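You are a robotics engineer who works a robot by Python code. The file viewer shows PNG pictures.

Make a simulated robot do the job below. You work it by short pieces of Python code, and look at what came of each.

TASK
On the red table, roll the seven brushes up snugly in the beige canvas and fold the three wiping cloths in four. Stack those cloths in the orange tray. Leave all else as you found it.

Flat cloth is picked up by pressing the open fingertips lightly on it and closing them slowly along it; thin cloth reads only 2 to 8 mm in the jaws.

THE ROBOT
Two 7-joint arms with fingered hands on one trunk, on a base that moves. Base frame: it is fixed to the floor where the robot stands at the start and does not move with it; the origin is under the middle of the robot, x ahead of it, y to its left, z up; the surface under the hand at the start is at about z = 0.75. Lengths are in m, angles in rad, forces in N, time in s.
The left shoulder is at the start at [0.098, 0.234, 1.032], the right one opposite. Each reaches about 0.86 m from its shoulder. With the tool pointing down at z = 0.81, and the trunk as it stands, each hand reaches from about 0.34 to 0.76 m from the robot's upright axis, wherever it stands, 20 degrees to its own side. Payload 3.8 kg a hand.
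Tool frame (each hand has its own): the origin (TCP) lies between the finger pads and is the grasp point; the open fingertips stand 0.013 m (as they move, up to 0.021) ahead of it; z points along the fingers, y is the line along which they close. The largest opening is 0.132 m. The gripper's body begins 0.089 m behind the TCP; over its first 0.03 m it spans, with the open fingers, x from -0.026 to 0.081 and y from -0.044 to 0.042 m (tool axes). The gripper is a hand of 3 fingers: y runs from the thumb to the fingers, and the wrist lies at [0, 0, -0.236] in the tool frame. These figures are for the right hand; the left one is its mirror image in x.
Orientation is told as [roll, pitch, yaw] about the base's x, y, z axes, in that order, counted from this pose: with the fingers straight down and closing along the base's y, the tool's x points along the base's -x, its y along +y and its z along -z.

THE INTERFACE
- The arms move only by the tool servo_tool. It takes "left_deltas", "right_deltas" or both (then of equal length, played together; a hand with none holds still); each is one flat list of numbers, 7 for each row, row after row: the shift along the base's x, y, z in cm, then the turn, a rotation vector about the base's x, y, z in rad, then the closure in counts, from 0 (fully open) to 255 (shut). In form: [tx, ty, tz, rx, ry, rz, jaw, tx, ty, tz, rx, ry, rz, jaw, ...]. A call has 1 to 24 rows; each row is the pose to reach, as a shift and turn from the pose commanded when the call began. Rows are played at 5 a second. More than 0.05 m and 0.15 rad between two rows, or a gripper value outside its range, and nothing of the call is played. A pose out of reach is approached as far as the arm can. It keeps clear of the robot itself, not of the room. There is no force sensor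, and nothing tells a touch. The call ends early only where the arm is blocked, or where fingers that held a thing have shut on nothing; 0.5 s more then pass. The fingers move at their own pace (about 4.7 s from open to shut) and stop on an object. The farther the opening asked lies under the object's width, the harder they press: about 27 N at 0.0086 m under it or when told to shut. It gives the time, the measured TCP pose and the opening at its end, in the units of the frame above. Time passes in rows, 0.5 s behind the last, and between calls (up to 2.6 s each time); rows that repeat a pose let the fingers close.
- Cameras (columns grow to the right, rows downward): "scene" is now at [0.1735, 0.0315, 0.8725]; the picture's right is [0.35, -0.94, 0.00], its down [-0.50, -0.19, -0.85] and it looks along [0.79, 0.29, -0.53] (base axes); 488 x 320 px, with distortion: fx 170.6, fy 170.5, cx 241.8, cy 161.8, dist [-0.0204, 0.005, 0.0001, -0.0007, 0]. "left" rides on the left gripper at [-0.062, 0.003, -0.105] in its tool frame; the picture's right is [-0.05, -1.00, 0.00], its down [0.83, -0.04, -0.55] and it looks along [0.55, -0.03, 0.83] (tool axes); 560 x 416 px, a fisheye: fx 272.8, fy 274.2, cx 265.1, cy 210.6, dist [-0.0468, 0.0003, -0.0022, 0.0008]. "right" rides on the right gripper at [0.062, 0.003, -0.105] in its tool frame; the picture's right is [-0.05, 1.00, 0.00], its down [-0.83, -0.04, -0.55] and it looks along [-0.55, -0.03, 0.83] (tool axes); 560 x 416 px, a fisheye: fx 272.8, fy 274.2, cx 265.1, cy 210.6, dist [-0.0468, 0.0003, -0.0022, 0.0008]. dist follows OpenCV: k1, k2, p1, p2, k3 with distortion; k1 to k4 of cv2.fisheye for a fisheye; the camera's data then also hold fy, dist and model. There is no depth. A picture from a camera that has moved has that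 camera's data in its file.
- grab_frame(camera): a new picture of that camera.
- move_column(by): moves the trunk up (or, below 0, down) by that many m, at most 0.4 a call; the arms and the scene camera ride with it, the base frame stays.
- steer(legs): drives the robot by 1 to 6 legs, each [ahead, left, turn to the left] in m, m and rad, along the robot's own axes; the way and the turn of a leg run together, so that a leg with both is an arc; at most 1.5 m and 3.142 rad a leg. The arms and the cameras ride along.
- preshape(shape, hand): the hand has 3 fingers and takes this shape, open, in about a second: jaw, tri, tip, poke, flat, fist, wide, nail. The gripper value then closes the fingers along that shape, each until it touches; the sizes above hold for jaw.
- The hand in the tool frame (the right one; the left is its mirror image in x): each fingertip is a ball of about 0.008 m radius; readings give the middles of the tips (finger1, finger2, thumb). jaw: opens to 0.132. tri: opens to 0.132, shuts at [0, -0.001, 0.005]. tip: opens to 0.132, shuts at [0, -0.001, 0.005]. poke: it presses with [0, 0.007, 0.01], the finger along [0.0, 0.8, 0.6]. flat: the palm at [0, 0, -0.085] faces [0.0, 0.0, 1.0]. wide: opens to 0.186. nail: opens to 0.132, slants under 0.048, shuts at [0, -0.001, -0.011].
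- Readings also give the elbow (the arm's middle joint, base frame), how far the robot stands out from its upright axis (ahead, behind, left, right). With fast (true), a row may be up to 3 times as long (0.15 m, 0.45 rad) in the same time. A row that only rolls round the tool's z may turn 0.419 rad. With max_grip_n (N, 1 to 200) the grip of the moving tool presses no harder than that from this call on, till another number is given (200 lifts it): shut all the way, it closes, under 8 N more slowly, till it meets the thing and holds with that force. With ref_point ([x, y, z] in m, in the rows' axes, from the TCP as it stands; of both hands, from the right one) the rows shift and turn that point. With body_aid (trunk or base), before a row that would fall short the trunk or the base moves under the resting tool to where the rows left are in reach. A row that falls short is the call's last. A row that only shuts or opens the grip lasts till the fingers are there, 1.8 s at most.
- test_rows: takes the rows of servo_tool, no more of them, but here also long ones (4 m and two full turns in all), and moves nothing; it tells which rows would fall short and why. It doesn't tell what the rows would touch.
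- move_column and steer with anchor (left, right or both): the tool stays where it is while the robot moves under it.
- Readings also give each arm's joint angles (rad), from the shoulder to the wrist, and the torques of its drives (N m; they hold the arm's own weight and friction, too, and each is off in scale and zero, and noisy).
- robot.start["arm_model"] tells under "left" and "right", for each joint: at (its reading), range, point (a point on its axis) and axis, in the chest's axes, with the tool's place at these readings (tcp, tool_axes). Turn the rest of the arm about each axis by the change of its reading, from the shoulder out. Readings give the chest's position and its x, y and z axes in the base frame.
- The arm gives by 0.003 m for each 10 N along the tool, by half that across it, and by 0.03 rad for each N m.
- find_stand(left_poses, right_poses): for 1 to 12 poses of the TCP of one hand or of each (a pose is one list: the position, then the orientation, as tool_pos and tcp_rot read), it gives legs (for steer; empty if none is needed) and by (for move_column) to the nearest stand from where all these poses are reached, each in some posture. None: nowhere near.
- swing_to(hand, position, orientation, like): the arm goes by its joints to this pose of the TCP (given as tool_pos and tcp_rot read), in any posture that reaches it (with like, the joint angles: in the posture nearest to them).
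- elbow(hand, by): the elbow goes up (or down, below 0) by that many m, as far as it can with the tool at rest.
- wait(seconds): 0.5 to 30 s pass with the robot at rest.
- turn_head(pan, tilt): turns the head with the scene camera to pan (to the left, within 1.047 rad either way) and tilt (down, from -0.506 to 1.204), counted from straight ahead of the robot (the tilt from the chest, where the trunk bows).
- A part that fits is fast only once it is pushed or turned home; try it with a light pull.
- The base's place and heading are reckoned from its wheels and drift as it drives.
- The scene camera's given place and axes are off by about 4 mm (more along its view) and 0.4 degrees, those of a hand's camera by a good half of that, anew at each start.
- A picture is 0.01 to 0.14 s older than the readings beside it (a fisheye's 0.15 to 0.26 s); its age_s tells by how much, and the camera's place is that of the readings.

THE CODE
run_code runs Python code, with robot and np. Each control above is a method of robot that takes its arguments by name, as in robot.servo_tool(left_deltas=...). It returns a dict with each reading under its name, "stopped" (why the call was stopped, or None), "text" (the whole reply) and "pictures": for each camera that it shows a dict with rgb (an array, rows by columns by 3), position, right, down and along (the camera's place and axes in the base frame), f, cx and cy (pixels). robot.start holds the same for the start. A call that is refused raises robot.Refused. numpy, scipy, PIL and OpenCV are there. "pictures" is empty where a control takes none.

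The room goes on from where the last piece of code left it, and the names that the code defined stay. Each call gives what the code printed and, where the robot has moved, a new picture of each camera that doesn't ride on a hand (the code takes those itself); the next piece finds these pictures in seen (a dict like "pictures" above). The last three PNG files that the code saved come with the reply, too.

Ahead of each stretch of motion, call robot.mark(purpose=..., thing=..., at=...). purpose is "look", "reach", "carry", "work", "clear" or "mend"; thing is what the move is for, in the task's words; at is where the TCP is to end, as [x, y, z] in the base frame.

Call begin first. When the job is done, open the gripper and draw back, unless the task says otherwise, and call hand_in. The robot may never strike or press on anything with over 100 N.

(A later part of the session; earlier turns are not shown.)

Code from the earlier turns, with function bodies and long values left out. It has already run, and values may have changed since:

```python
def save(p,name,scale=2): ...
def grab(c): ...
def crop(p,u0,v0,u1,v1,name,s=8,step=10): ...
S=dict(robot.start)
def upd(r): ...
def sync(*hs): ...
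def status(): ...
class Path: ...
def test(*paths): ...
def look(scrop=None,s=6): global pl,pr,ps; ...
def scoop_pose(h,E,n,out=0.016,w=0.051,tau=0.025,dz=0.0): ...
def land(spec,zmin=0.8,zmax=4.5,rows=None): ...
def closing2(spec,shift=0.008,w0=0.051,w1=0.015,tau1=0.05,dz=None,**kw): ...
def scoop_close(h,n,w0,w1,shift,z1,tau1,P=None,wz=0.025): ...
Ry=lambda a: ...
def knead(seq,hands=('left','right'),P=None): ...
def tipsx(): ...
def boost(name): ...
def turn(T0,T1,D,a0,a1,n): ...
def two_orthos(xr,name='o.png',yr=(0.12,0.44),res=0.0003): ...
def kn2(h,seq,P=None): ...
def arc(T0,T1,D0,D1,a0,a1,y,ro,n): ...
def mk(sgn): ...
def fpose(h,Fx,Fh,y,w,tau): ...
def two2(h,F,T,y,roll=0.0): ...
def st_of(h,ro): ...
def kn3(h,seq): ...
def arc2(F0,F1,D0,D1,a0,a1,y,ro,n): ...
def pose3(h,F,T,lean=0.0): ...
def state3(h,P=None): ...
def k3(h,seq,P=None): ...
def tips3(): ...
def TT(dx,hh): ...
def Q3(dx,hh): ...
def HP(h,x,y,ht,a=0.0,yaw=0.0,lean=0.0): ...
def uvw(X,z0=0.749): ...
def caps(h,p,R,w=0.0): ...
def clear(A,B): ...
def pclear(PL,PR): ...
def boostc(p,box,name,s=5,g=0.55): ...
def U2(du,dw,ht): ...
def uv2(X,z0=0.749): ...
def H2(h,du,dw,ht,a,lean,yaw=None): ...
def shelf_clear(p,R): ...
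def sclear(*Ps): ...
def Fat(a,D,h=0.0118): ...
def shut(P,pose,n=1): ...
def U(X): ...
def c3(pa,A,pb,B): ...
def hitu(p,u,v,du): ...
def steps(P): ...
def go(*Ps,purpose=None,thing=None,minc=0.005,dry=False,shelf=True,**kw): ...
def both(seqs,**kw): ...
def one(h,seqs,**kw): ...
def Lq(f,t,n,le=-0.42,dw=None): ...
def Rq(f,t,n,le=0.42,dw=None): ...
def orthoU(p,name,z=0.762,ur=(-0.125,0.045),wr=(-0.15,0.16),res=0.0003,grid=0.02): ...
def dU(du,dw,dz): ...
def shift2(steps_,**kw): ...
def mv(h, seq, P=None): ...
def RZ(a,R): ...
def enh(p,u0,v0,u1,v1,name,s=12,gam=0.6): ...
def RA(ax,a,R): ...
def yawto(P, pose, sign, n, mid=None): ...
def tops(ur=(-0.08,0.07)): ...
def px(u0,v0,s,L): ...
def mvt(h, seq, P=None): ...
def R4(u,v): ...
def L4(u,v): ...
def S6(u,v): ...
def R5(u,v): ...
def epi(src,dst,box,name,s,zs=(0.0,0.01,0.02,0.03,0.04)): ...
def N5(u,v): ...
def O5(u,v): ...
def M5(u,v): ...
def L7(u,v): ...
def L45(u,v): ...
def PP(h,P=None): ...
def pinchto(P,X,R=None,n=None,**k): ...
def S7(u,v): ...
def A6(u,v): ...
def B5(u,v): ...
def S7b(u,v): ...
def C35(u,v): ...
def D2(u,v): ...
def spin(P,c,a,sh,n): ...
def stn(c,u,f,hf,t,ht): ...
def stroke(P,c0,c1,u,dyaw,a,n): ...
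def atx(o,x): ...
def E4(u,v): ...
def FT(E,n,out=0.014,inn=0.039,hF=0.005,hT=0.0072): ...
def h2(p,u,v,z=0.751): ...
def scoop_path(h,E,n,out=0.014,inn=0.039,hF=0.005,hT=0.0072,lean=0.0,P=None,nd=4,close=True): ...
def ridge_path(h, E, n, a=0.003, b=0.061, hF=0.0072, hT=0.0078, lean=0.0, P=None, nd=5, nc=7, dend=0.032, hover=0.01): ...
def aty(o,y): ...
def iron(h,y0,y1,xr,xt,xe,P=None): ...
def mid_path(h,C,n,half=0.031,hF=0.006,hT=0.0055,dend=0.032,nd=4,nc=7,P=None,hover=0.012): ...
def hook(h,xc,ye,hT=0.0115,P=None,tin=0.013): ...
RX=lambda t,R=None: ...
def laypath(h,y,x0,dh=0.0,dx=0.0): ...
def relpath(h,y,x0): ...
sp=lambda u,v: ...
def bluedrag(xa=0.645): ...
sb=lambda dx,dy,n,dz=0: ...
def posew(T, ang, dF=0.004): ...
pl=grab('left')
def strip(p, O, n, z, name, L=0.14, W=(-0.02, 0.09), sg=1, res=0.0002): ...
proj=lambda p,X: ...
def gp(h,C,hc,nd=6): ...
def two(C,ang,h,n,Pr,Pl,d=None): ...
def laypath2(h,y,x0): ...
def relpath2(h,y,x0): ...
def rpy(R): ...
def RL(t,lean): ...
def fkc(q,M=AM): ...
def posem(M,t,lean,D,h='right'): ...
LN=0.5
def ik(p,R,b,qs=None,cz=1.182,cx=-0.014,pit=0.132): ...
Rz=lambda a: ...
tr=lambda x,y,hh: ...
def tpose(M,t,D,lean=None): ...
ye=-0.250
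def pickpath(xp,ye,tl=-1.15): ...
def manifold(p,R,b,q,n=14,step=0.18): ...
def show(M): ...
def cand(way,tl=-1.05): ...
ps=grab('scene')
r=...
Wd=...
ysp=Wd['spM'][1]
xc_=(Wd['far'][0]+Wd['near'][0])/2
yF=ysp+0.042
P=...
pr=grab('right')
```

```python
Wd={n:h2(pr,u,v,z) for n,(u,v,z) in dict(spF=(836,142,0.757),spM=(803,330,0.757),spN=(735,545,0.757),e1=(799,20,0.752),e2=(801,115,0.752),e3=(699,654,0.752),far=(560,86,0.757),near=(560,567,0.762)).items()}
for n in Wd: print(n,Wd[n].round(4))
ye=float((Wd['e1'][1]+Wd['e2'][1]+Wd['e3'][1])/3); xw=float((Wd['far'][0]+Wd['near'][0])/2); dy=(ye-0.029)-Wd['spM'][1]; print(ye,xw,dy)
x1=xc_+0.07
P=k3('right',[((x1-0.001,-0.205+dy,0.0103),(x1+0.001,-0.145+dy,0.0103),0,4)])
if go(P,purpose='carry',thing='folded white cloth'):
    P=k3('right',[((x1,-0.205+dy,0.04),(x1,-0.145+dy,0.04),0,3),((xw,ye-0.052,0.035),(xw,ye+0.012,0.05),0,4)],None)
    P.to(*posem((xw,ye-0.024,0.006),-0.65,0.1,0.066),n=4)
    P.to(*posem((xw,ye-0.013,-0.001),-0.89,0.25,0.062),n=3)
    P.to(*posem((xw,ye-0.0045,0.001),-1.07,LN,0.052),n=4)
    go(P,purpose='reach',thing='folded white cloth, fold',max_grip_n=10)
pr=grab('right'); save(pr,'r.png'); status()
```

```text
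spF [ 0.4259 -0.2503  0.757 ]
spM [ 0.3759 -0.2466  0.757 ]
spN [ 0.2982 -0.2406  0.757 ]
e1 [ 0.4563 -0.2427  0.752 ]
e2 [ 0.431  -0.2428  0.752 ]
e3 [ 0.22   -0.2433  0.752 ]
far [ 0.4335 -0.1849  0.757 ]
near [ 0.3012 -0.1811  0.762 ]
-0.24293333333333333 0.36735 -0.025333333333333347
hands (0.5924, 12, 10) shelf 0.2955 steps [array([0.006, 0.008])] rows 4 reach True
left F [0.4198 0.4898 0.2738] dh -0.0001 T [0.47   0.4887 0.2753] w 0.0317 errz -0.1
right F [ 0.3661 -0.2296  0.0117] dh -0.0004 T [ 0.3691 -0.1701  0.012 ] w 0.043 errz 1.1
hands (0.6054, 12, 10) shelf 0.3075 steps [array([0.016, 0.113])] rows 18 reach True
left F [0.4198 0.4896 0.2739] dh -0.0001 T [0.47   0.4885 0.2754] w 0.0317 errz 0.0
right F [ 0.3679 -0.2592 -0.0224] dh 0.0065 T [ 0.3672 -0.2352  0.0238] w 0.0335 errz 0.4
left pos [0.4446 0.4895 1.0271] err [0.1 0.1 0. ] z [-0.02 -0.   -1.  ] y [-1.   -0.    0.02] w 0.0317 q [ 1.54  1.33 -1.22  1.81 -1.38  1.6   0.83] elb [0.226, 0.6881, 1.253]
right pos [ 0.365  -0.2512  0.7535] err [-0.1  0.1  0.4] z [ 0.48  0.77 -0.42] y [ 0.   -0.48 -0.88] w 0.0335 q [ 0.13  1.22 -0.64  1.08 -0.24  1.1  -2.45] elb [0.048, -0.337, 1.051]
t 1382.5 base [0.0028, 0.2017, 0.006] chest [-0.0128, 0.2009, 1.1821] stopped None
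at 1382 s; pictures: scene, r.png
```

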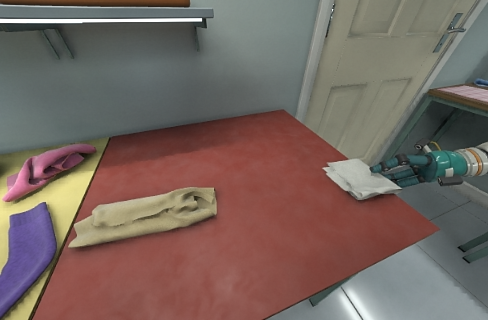

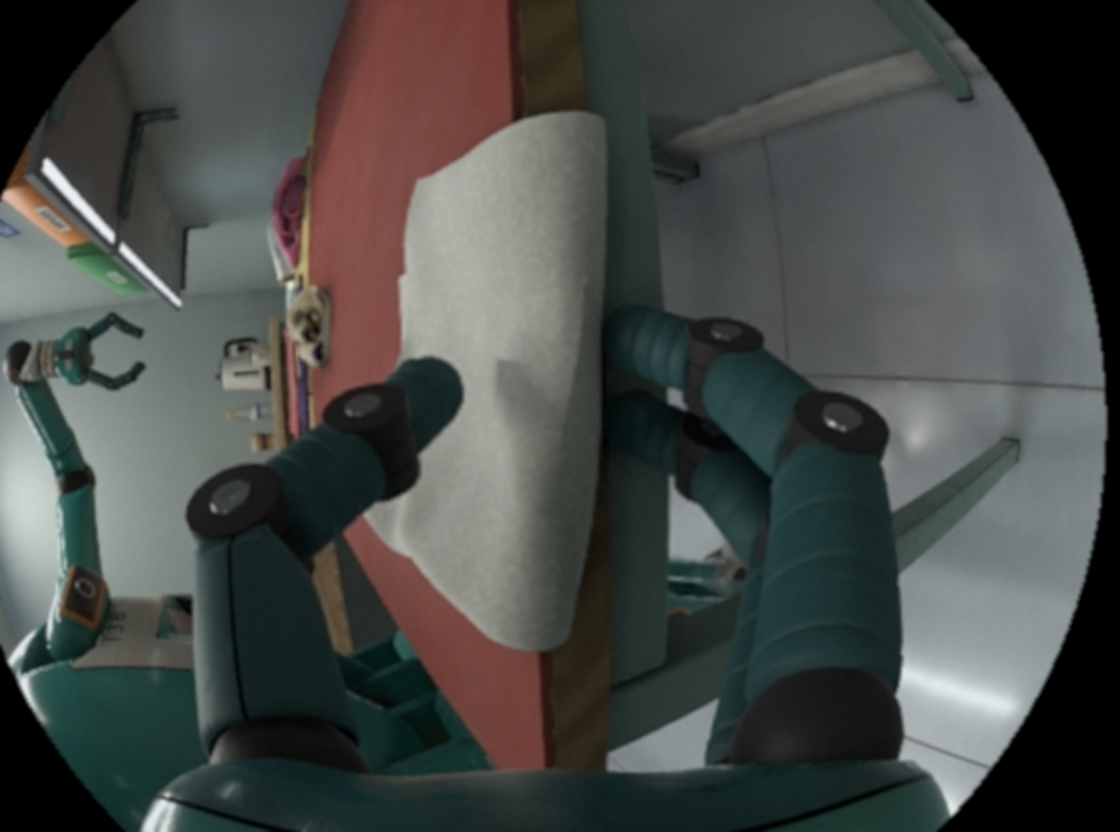

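```python
Pr=Path('right')
Pr.to(*posem((xw,ye-0.0060,0.014),-1.05,LN,0.036),n=5); Pr.hold(3,255)
go(Pr,purpose='reach',thing='folded white cloth, fold',max_grip_n=10)
Pr=pinchto(Path('right'),(xw,ye-0.001,0.038),RL(-0.9,LN),n=4)
go(Pr,purpose='carry',thing='folded white cloth')
pr=grab('right'); save(pr,'r.png')
```

```text
hands (0.7361, 0, 7) shelf 0.523 steps [array([0.003, 0.004])] rows 8 reach True
left F [0.42   0.4894 0.274 ] dh -0.0001 T [0.4701 0.4882 0.2755] w 0.0317 errz 0.1
right F [ 0.367  -0.2541  0.0055] dh 0.0102 T [ 0.3665 -0.2476  0.0195] w 0.0 errz -0.2
hands (0.7298, 0, 7) shelf 0.4963 steps [array([0.006, 0.038])] rows 4 reach True
left F [0.42   0.4898 0.2736] dh -0.0001 T [0.4701 0.4887 0.2752] w 0.0317 errz -0.2
right F [ 0.3677 -0.247   0.0312] dh 0.0101 T [ 0.3664 -0.2389  0.0441] w 0.0 errz 0.4
at 1387 s; pictures: scene, r.png
```

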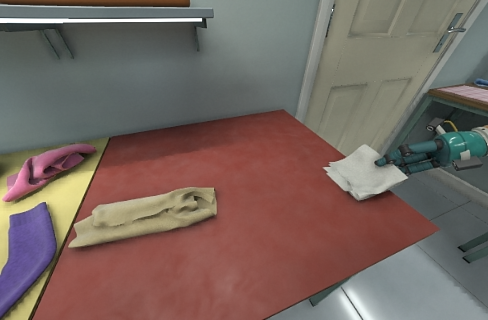

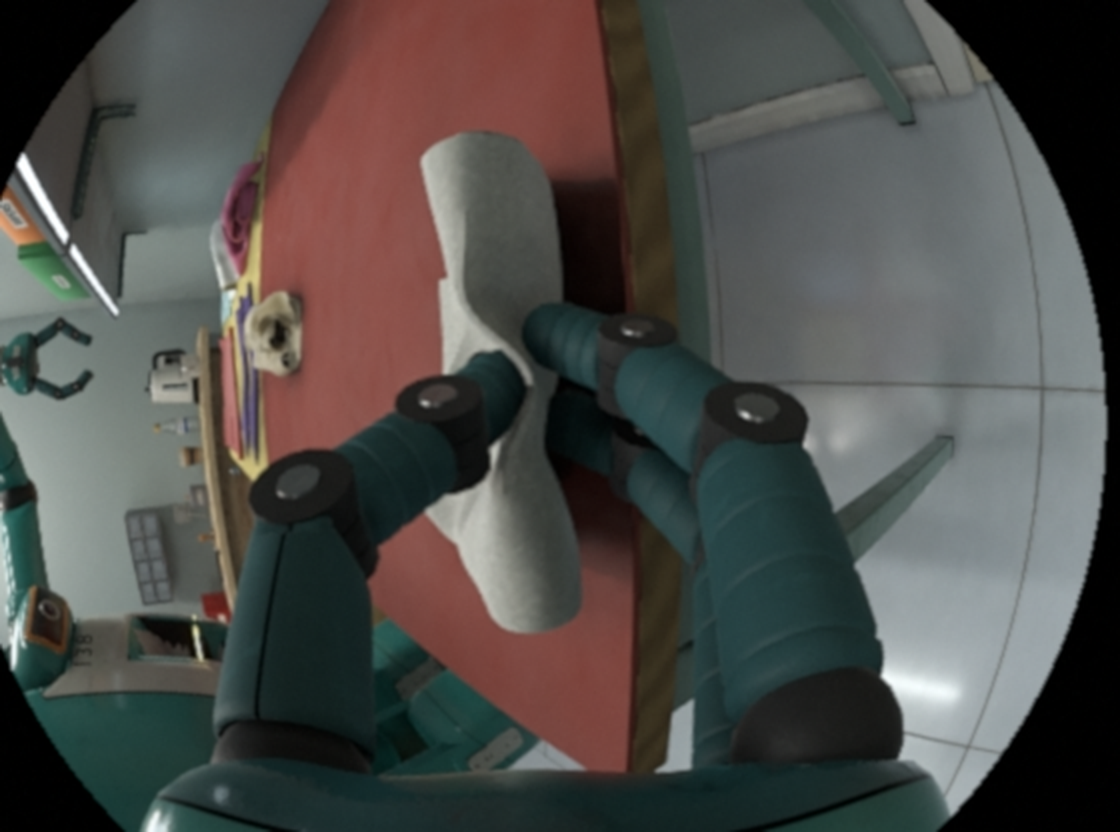

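```python
import inspect
status()
look()
print(xw, LN)
```

```text
left pos [0.4447 0.4897 1.0269] err [ 0.2  0.3 -0.2] z [-0.02 -0.   -1.  ] y [-1.   -0.    0.02] w 0.0317 q [ 1.54  1.33 -1.22  1.81 -1.38  1.6   0.83] elb [0.226, 0.6881, 1.253]
right pos [ 0.3644 -0.2471  0.791 ] err [-0.8  0.2  0.4] z [ 0.48  0.68 -0.55] y [ 0.   -0.62 -0.78] w 0.0 q [ 0.02  1.43 -0.58  1.41 -0.24  0.83 -2.42] elb [0.029, -0.3591, 1.115]
t 1386.9 base [0.0028, 0.2017, 0.006] chest [-0.0128, 0.2011, 1.1823] stopped None
0.36735 0.5
at 1387 s; pictures: r.png, l.png
```

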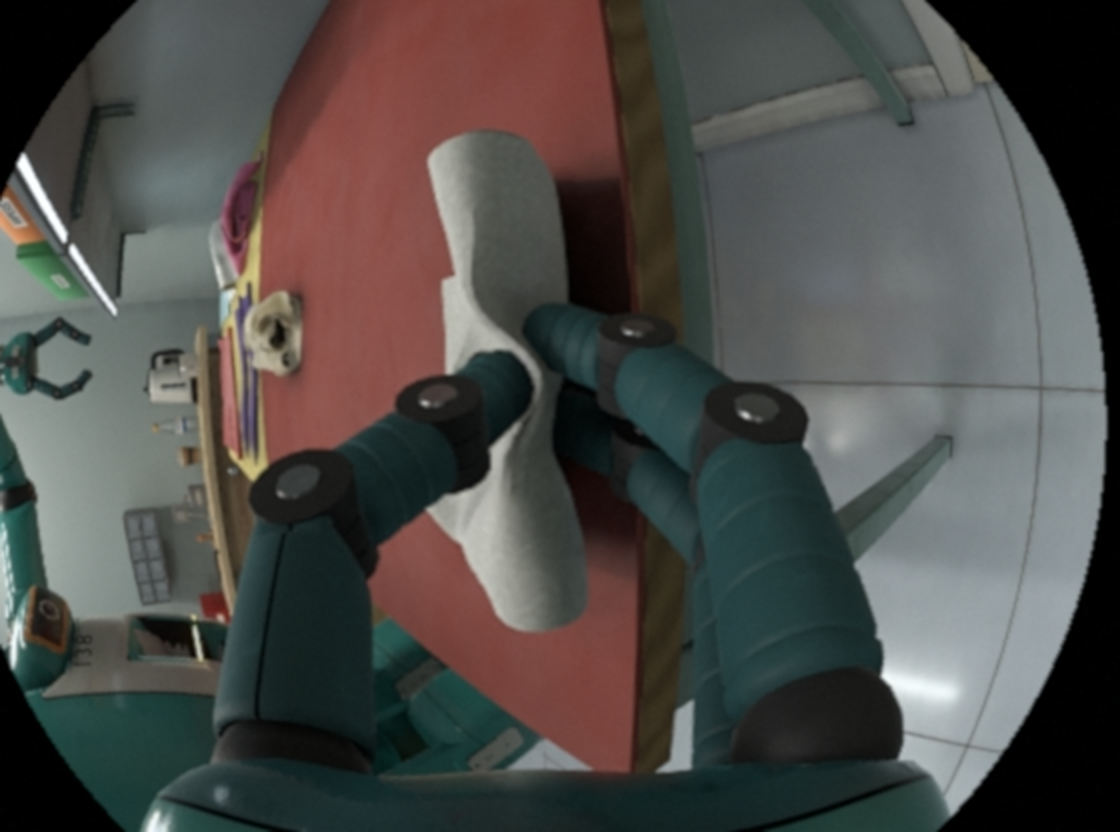

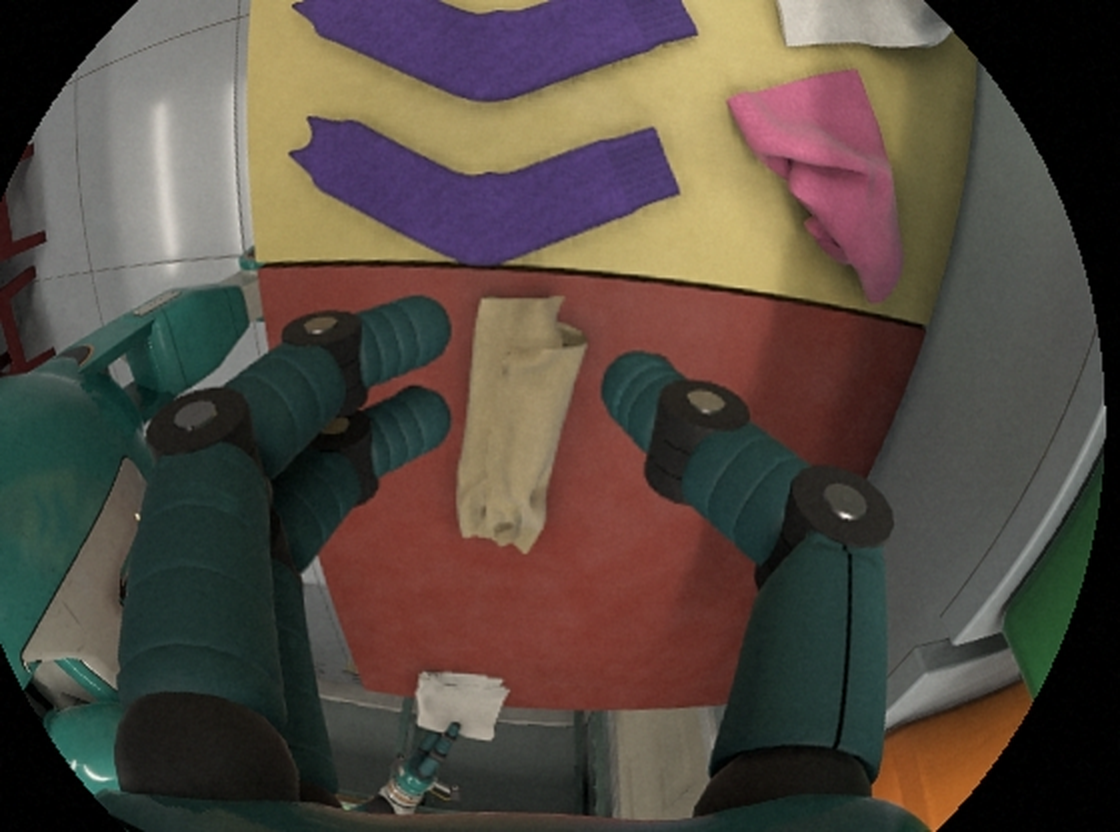

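```python
P=Path('right')
pinchto(P,(xw+0.005,-0.222,0.08),RL(-0.7,LN),n=4)
pinchto(P,(xw+0.01,-0.2,0.13),RL(-0.45,LN),n=4)
pinchto(P,(0.42,-0.175,0.21),RL(-0.3,LN),n=4)
go(P,purpose='carry',thing='white wiping cloth',max_grip_n=10)
look()
```

```text
hands (0.5888, 12, 7) shelf 0.3291 steps [array([0.024, 0.063])] rows 12 reach True
left F [0.42   0.4898 0.2736] dh -0.0001 T [0.4701 0.4886 0.2752] w 0.0317 errz -0.2
right F [ 0.4205 -0.1832  0.206 ] dh 0.0111 T [ 0.4189 -0.1683  0.2126] w 0.0 errz 0.7
at 1390 s; pictures: scene, r.png, l.png
```

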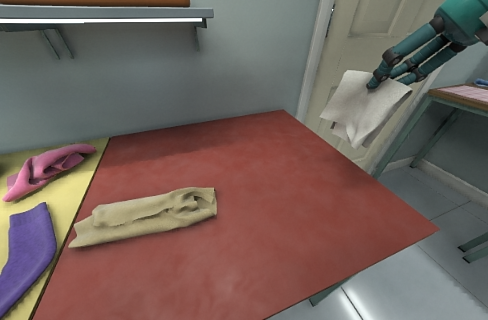

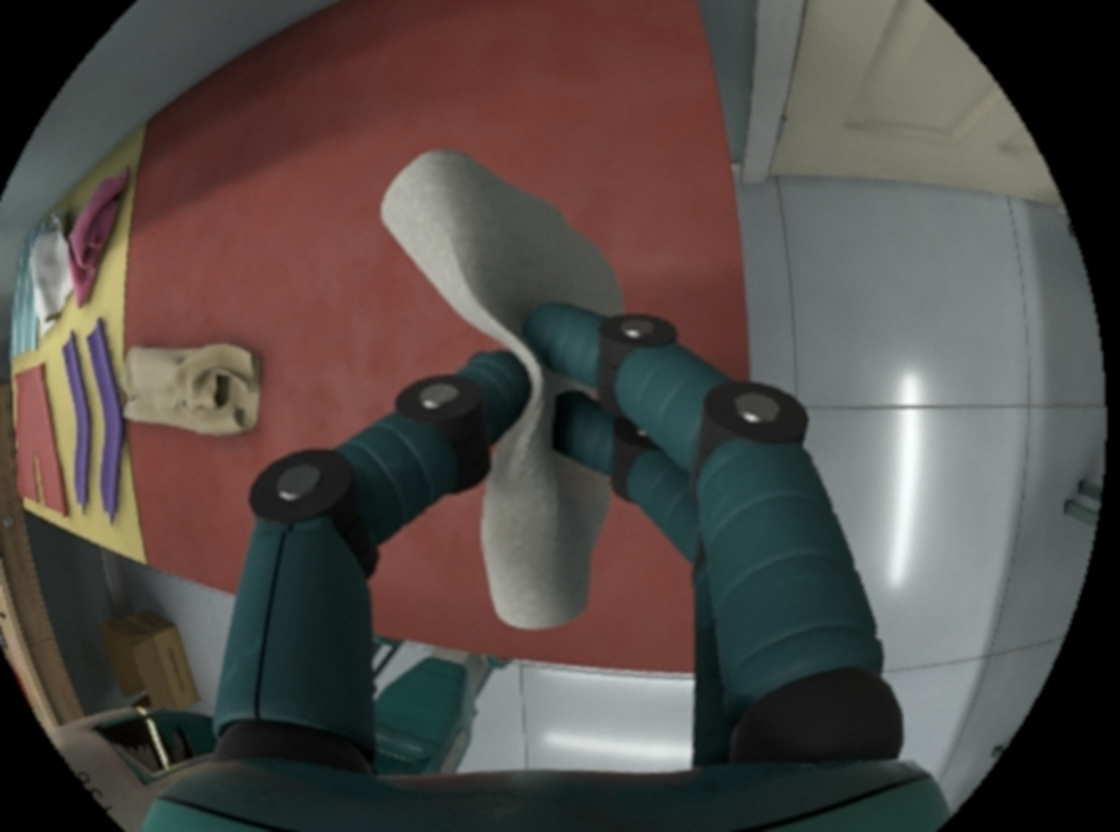

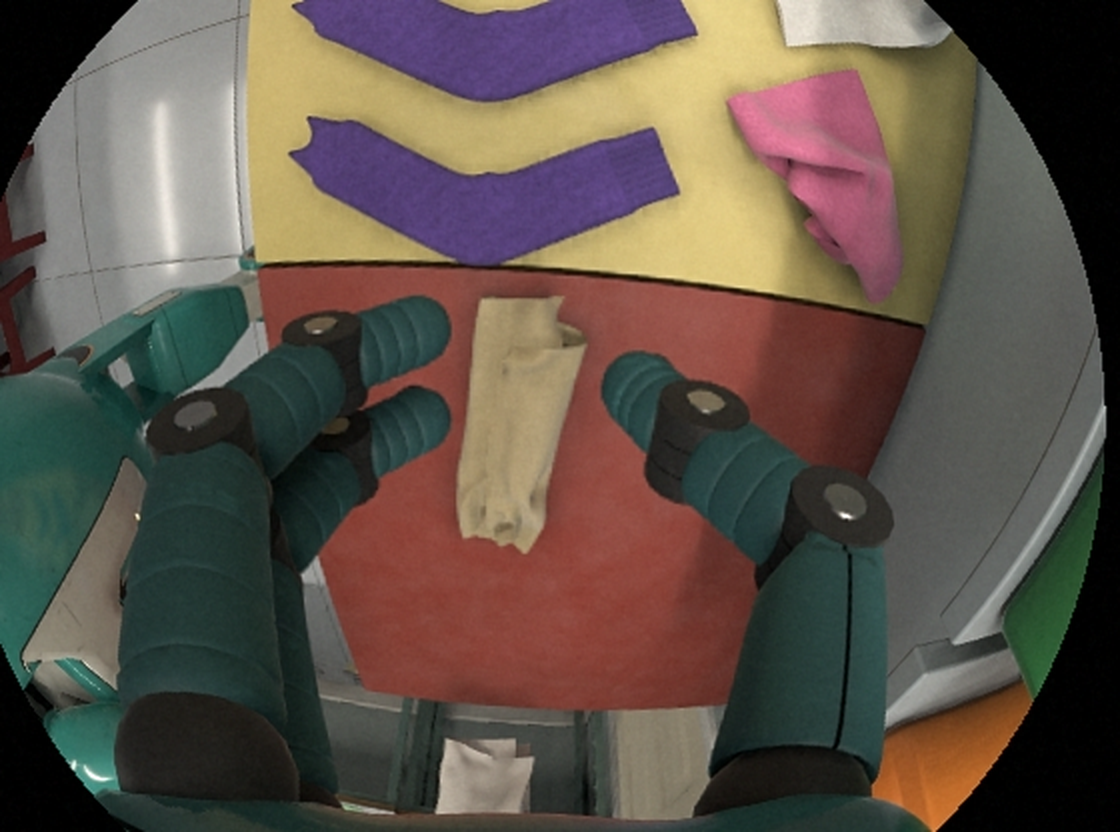

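```python
crop(ps,300,40,440,170,'a.png',s=7)
crop(pl,200,350,300,416,'b.png',s=8)
P=Path('right')
pinchto(P,(0.50,-0.13,0.35),RL(-0.2,LN),n=5)
pinchto(P,(0.50,0.0,0.54),Rz(-0.414)@RL(-0.2,LN),n=7)
go(P,dry=True)
```

```text
hands (0.415, 10, 8) shelf 0.274 steps [array([0.034, 0.059])] rows 12 reach True
NOT RUN
at 1391 s; pictures: scene, a.png, b.png
```

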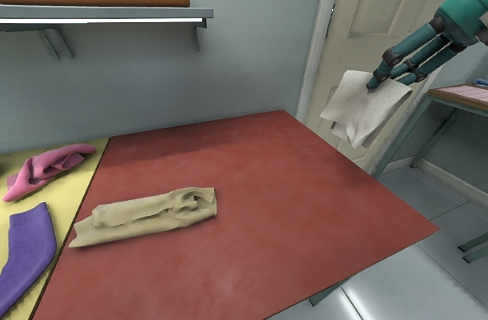

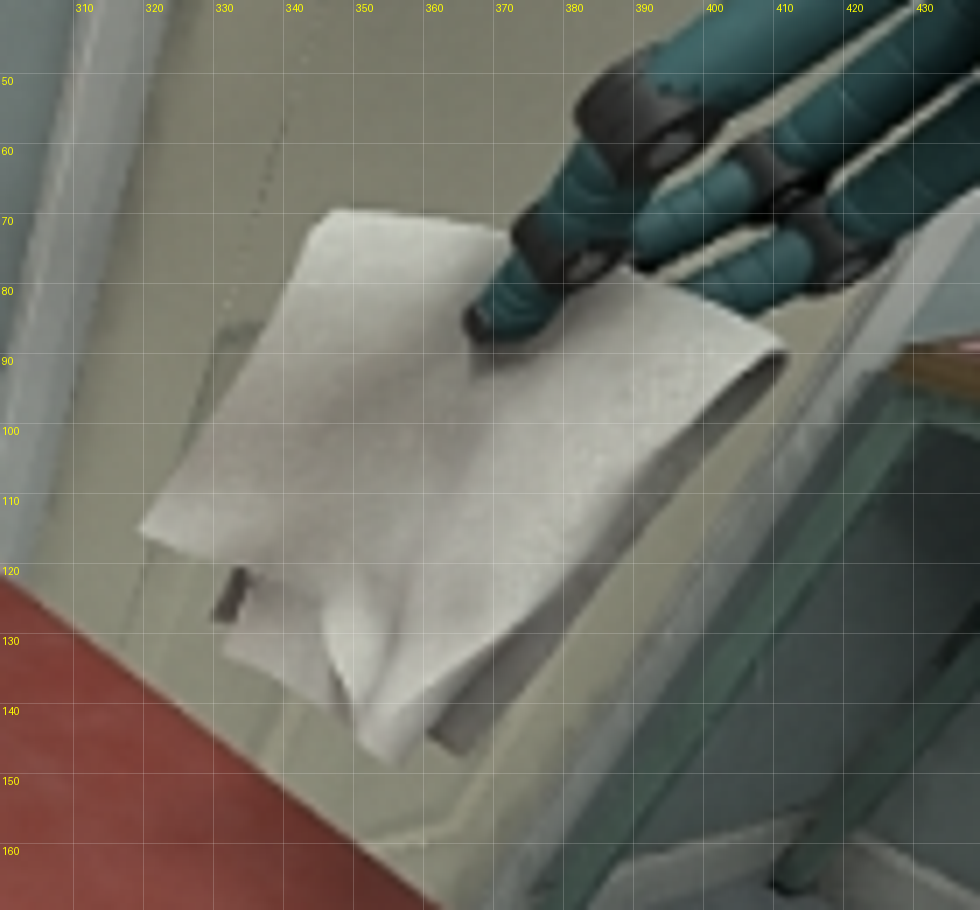

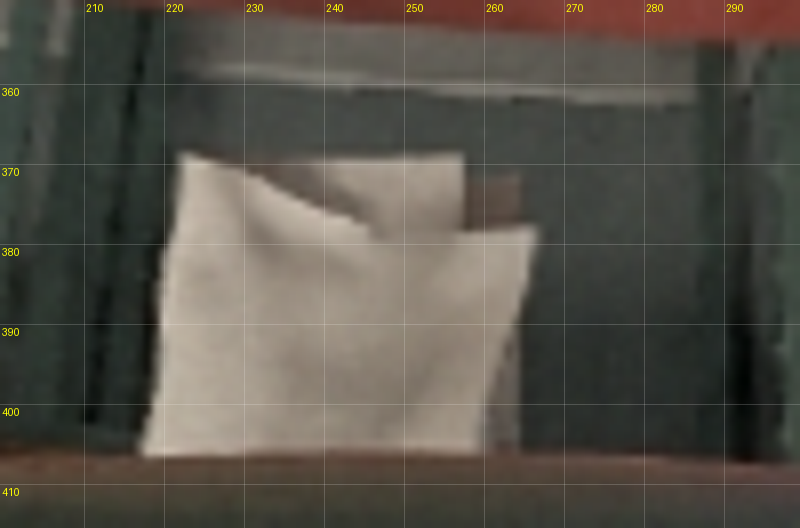

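```python
ok=go(P,purpose='carry',thing='white wiping cloth',max_grip_n=10)
if ok:
    robot.mark(purpose='carry',thing='white wiping cloth',at=[0.54,0.215,1.29])
    r=robot.steer(legs=[[0,0,0.41]]); upd(r); sync(); print(r['stopped'])
    r=robot.turn_head(pan=-0.42,tilt=0.0); upd(r)
    status(); look()
```

```text
hands (0.415, 10, 8) shelf 0.274 steps [array([0.034, 0.059])] rows 12 reach True
left F [0.42   0.4892 0.2736] dh -0.0001 T [0.4702 0.488  0.2752] w 0.0317 errz -0.2
right F [ 0.4975 -0.0088  0.5369] dh 0.0112 T [0.5023 0.0048 0.5417] w 0.0 errz 0.7
None
left pos [0.2949 0.6403 1.0271] err [-0.1  0.   0. ] z [-0.02 -0.01 -1.  ] y [-0.92 -0.4   0.02] w 0.0317 q [ 1.55  1.33 -1.22  1.81 -1.37  1.6   0.83] elb [0.016, 0.7369, 1.252]
right pos [0.5363 0.2108 1.2947] err [ 0.2 -0.1 -0.2] z [ 0.48  0.17 -0.86] y [-0.01 -0.98 -0.2 ] w 0.0 q [ 1.99  1.16 -0.98  1.69 -1.56  1.83 -0.12] elb [0.3999, -0.0858, 1.3462]
t 1396.9 base [0.0046, 0.2002, 0.413] chest [-0.0107, 0.1947, 1.1818] stopped None
at 1397 s; pictures: scene, r.png, l.png
```

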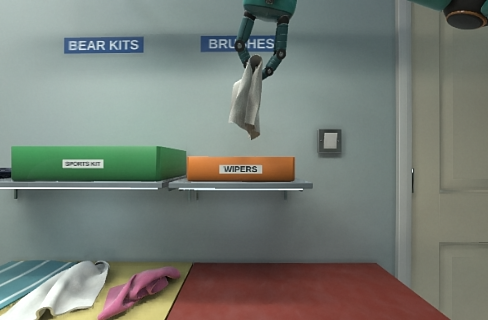

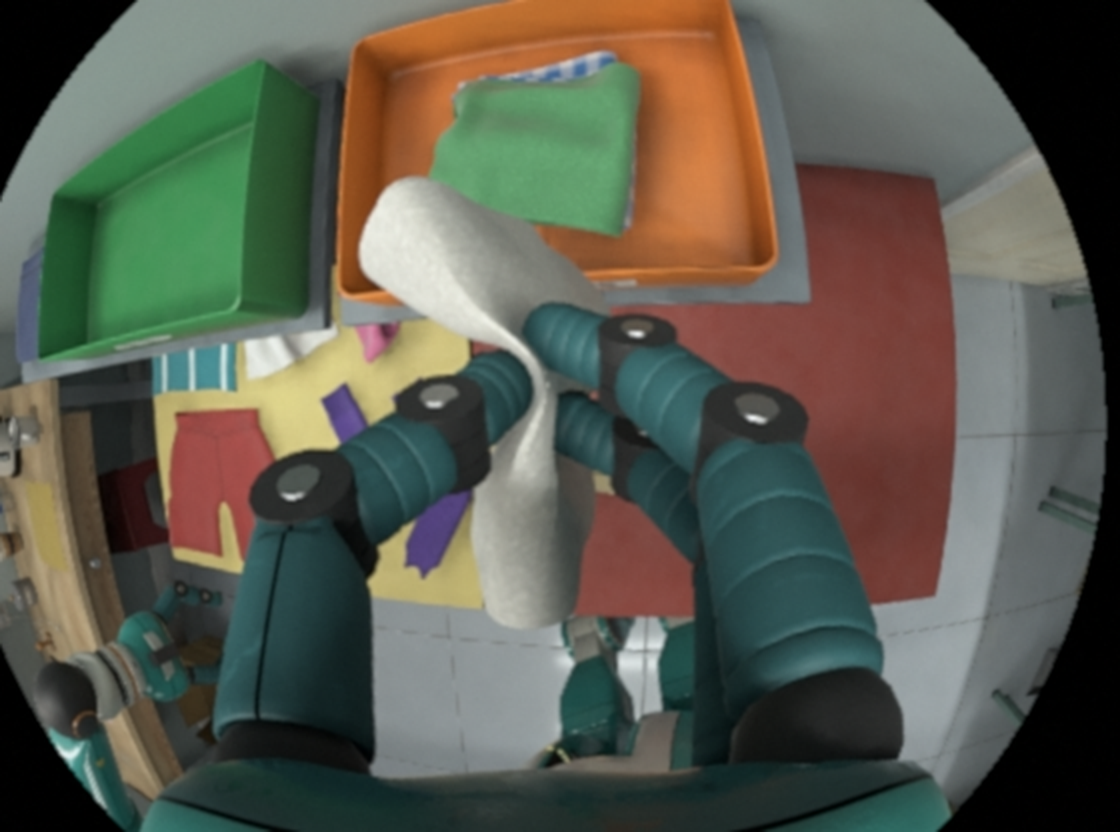

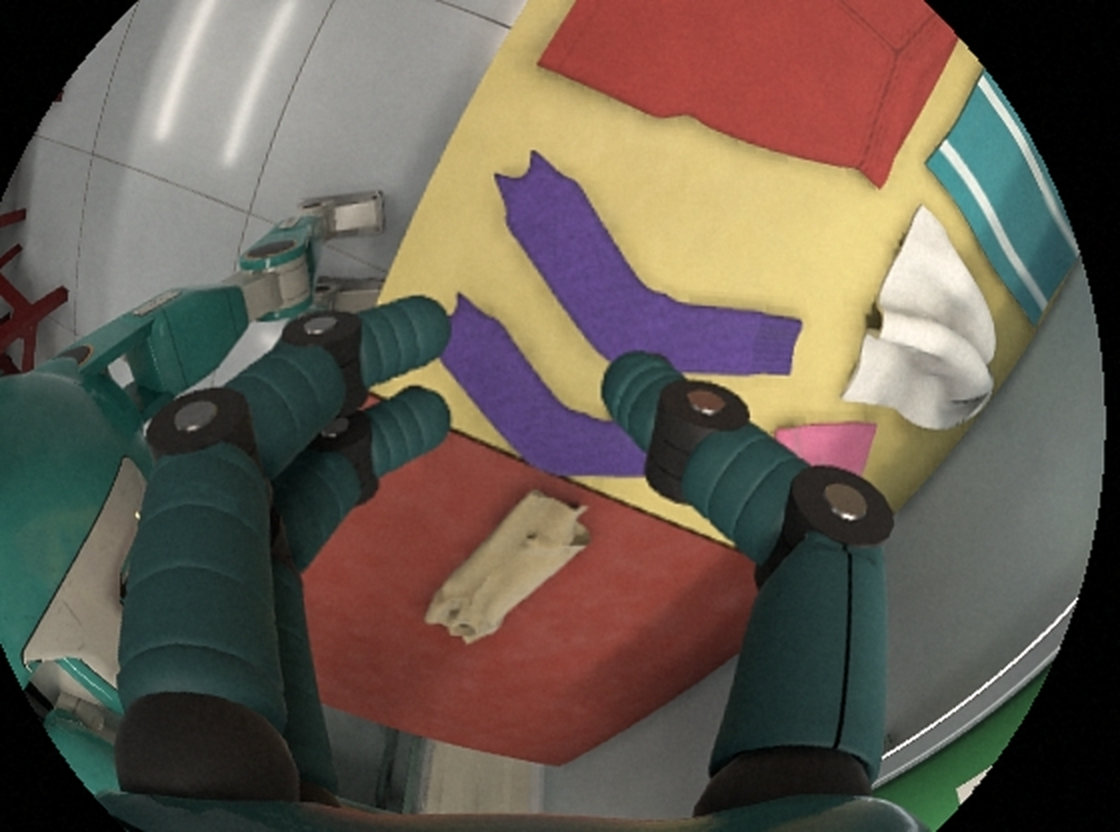

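```python
for nm,(u,v) in dict(nl=(342,296),nr=(776,268),fl=(355,46)).items(): print('rim',nm,h2(pr,u,v,1.128))
for nm,(u,v) in dict(g_fr=(638,68),g_nr=(620,235),g_fl=(460,88),g_l=(432,170),b_fr=(612,54)).items(): print(nm,h2(pr,u,v,1.089))
crop(ps,210,40,290,150,'a.png',s=8)
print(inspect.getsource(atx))
for nm,(u,v) in dict(bot=(253,140),botl=(229,121),top=(255,56)).items():
    for x in (0.48,0.536,0.60): print(nm,x,atx(ps,u,v,x))
```

```text
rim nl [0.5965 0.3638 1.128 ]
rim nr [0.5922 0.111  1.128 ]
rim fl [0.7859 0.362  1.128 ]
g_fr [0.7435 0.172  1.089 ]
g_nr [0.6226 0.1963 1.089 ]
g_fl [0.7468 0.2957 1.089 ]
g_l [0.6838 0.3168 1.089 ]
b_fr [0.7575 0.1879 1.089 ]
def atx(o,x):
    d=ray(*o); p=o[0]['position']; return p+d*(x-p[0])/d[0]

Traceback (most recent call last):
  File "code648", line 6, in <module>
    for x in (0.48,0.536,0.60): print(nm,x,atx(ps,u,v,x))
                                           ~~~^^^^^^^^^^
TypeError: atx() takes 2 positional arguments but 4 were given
at 1397 s; pictures: a.png
```

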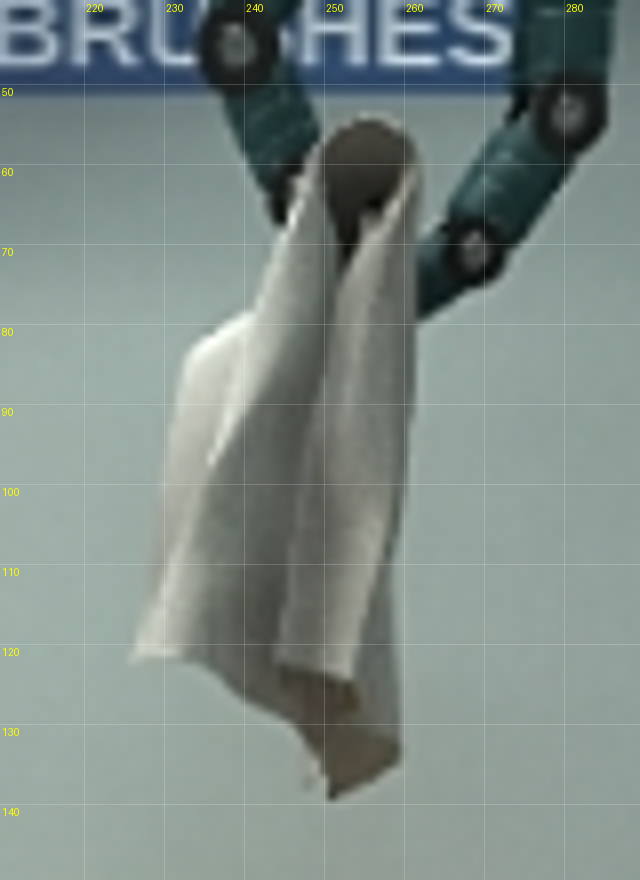

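```python
for nm,(u,v) in dict(bot=(251,139),botl=(226,122),botn=(250,124),top=(255,55),far=(233,84)).items():
    print(nm,[atx((ps,u,v),x).round(3).tolist() for x in (0.475,0.536,0.60)])
print(ps['position'])
tips3()
```

```text
bot [[0.475, 0.226, 1.152], [0.536, 0.222, 1.16], [0.6, 0.218, 1.168]]
botl [[0.475, 0.267, 1.18], [0.536, 0.272, 1.194], [0.6, 0.278, 1.209]]
botn [[0.475, 0.228, 1.176], [0.536, 0.224, 1.19], [0.6, 0.221, 1.204]]
top [[0.475, 0.219, 1.292], [0.536, 0.214, 1.33], [0.6, 0.208, 1.371]]
far [[0.475, 0.256, 1.243], [0.536, 0.258, 1.271], [0.6, 0.261, 1.3]]
[0.1939 0.2434 1.1138]
left F [0.272  0.6306 0.2739] dh -0.0001 T [0.3186 0.6494 0.2754] w 0.0317 errz 0.0
right F [0.5398 0.2038 0.5367] dh 0.0113 T [0.5386 0.2197 0.5413] w 0.0 errz -0.2
at 1397 s; pictures: none, as the robot has not moved
```

```python
xt=0.687
P=Path('right')
pinchto(P,tr(0.62,0.26,0.222),RL(-0.22,LN),n=4)
pinchto(P,tr(xt-0.004,0.298,0.205),RL(-0.27,LN),n=4)
pinchto(P,tr(xt,0.311,0.155),RL(-0.40,LN),n=4)
go(P,purpose='carry',thing='white wiping cloth',max_grip_n=10)
look()
crop(ps,170,60,310,190,'a.png',s=7)
```

```text
hands (0.4159, 10, 7) shelf 0.1606 steps [array([0.024, 0.033])] rows 12 reach True
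left F [0.272  0.6306 0.274 ] dh -0.0001 T [0.3186 0.6494 0.2755] w 0.0317 errz 0.1
right F [0.6888 0.3042 0.4683] dh 0.011 T [0.6875 0.3188 0.4761] w 0.0 errz 0.2
at 1401 s; pictures: scene, r.png, l.png, a.png
```

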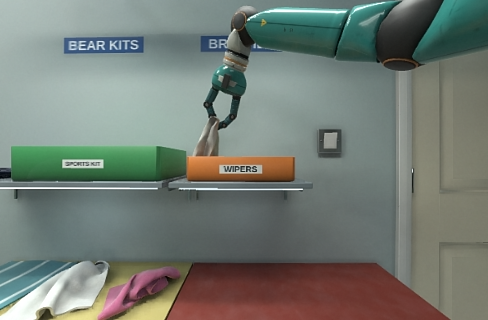

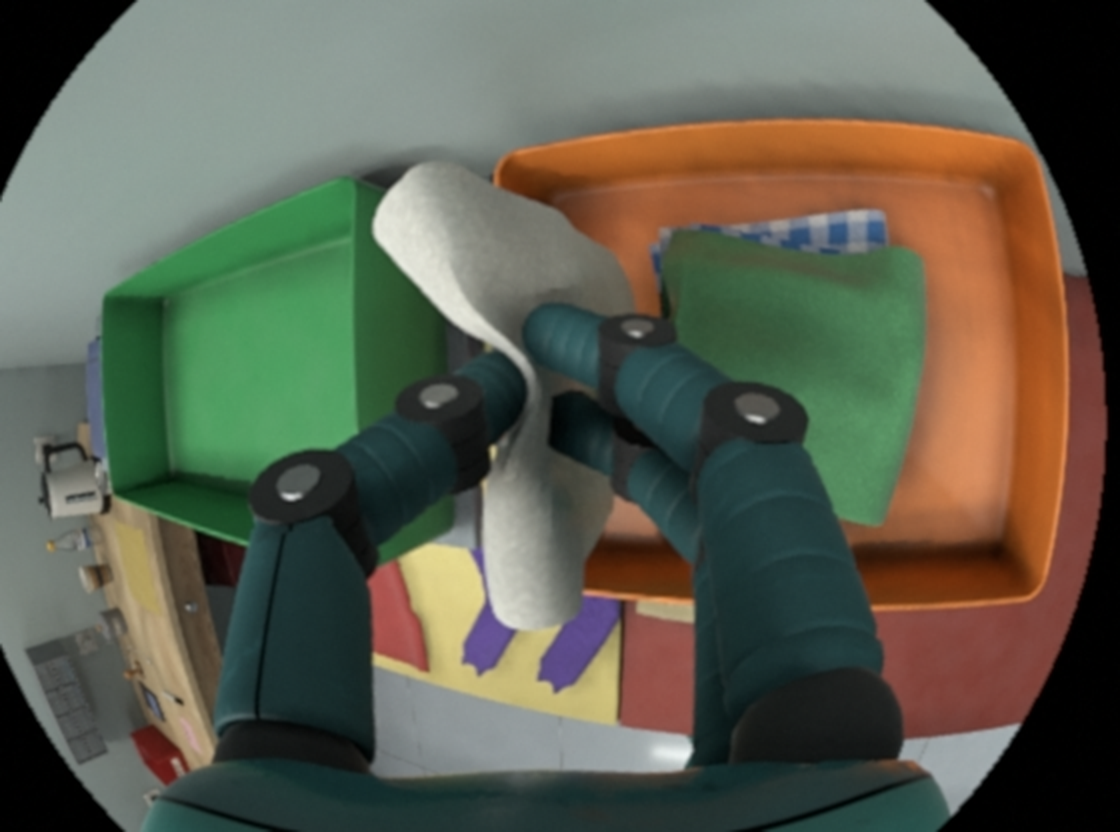

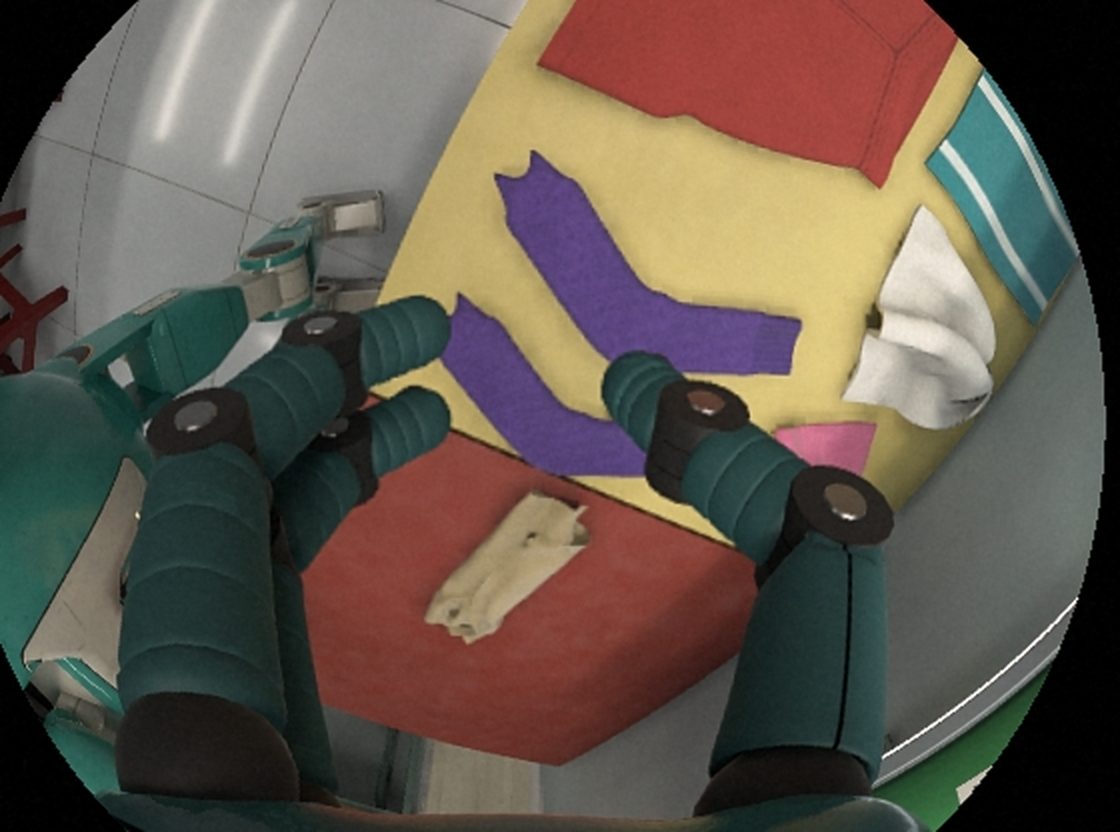

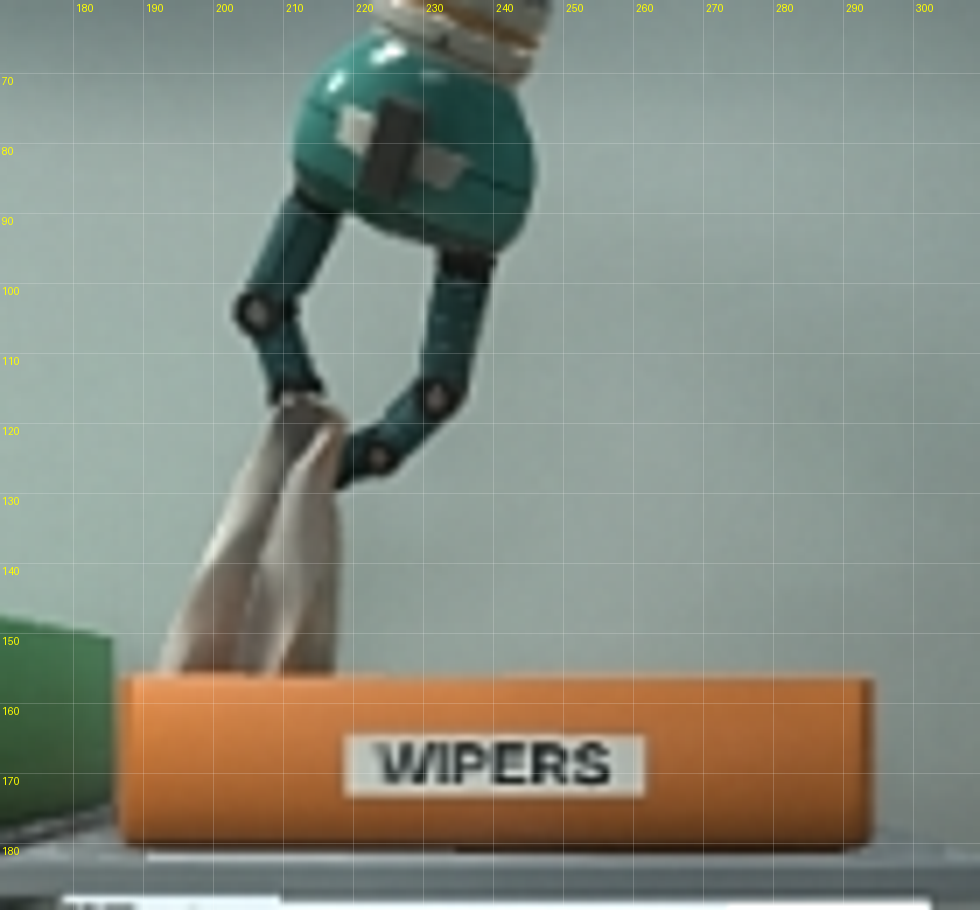

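```python
yf=0.203
P=Path('right')
for y,hh,t,n in [(0.292,0.147,-0.45,2),(0.278,0.127,-0.52,3),(0.256,0.104,-0.6,3),(0.232,0.081,-0.64,3),(0.214,0.065,-0.64,2),(yf,0.055,-0.64,2)]:
    pinchto(P,tr(xt,y,hh),RL(t,LN),n=n)
go(P,purpose='carry',thing='white wiping cloth',max_grip_n=10)
pr0=pr
look()
crop(ps,170,60,310,190,'a.png',s=7)
```

```text
hands (0.428, 10, 12) shelf 0.0454 steps [array([0.012, 0.027])] rows 15 reach True
left F [0.272  0.6306 0.2739] dh -0.0001 T [0.3186 0.6494 0.2754] w 0.0317 errz 0.0
right F [0.6881 0.1961 0.3666] dh 0.0092 T [0.6874 0.2088 0.3772] w 0.0 errz -0.4
at 1405 s; pictures: scene, r.png, l.png, a.png
```

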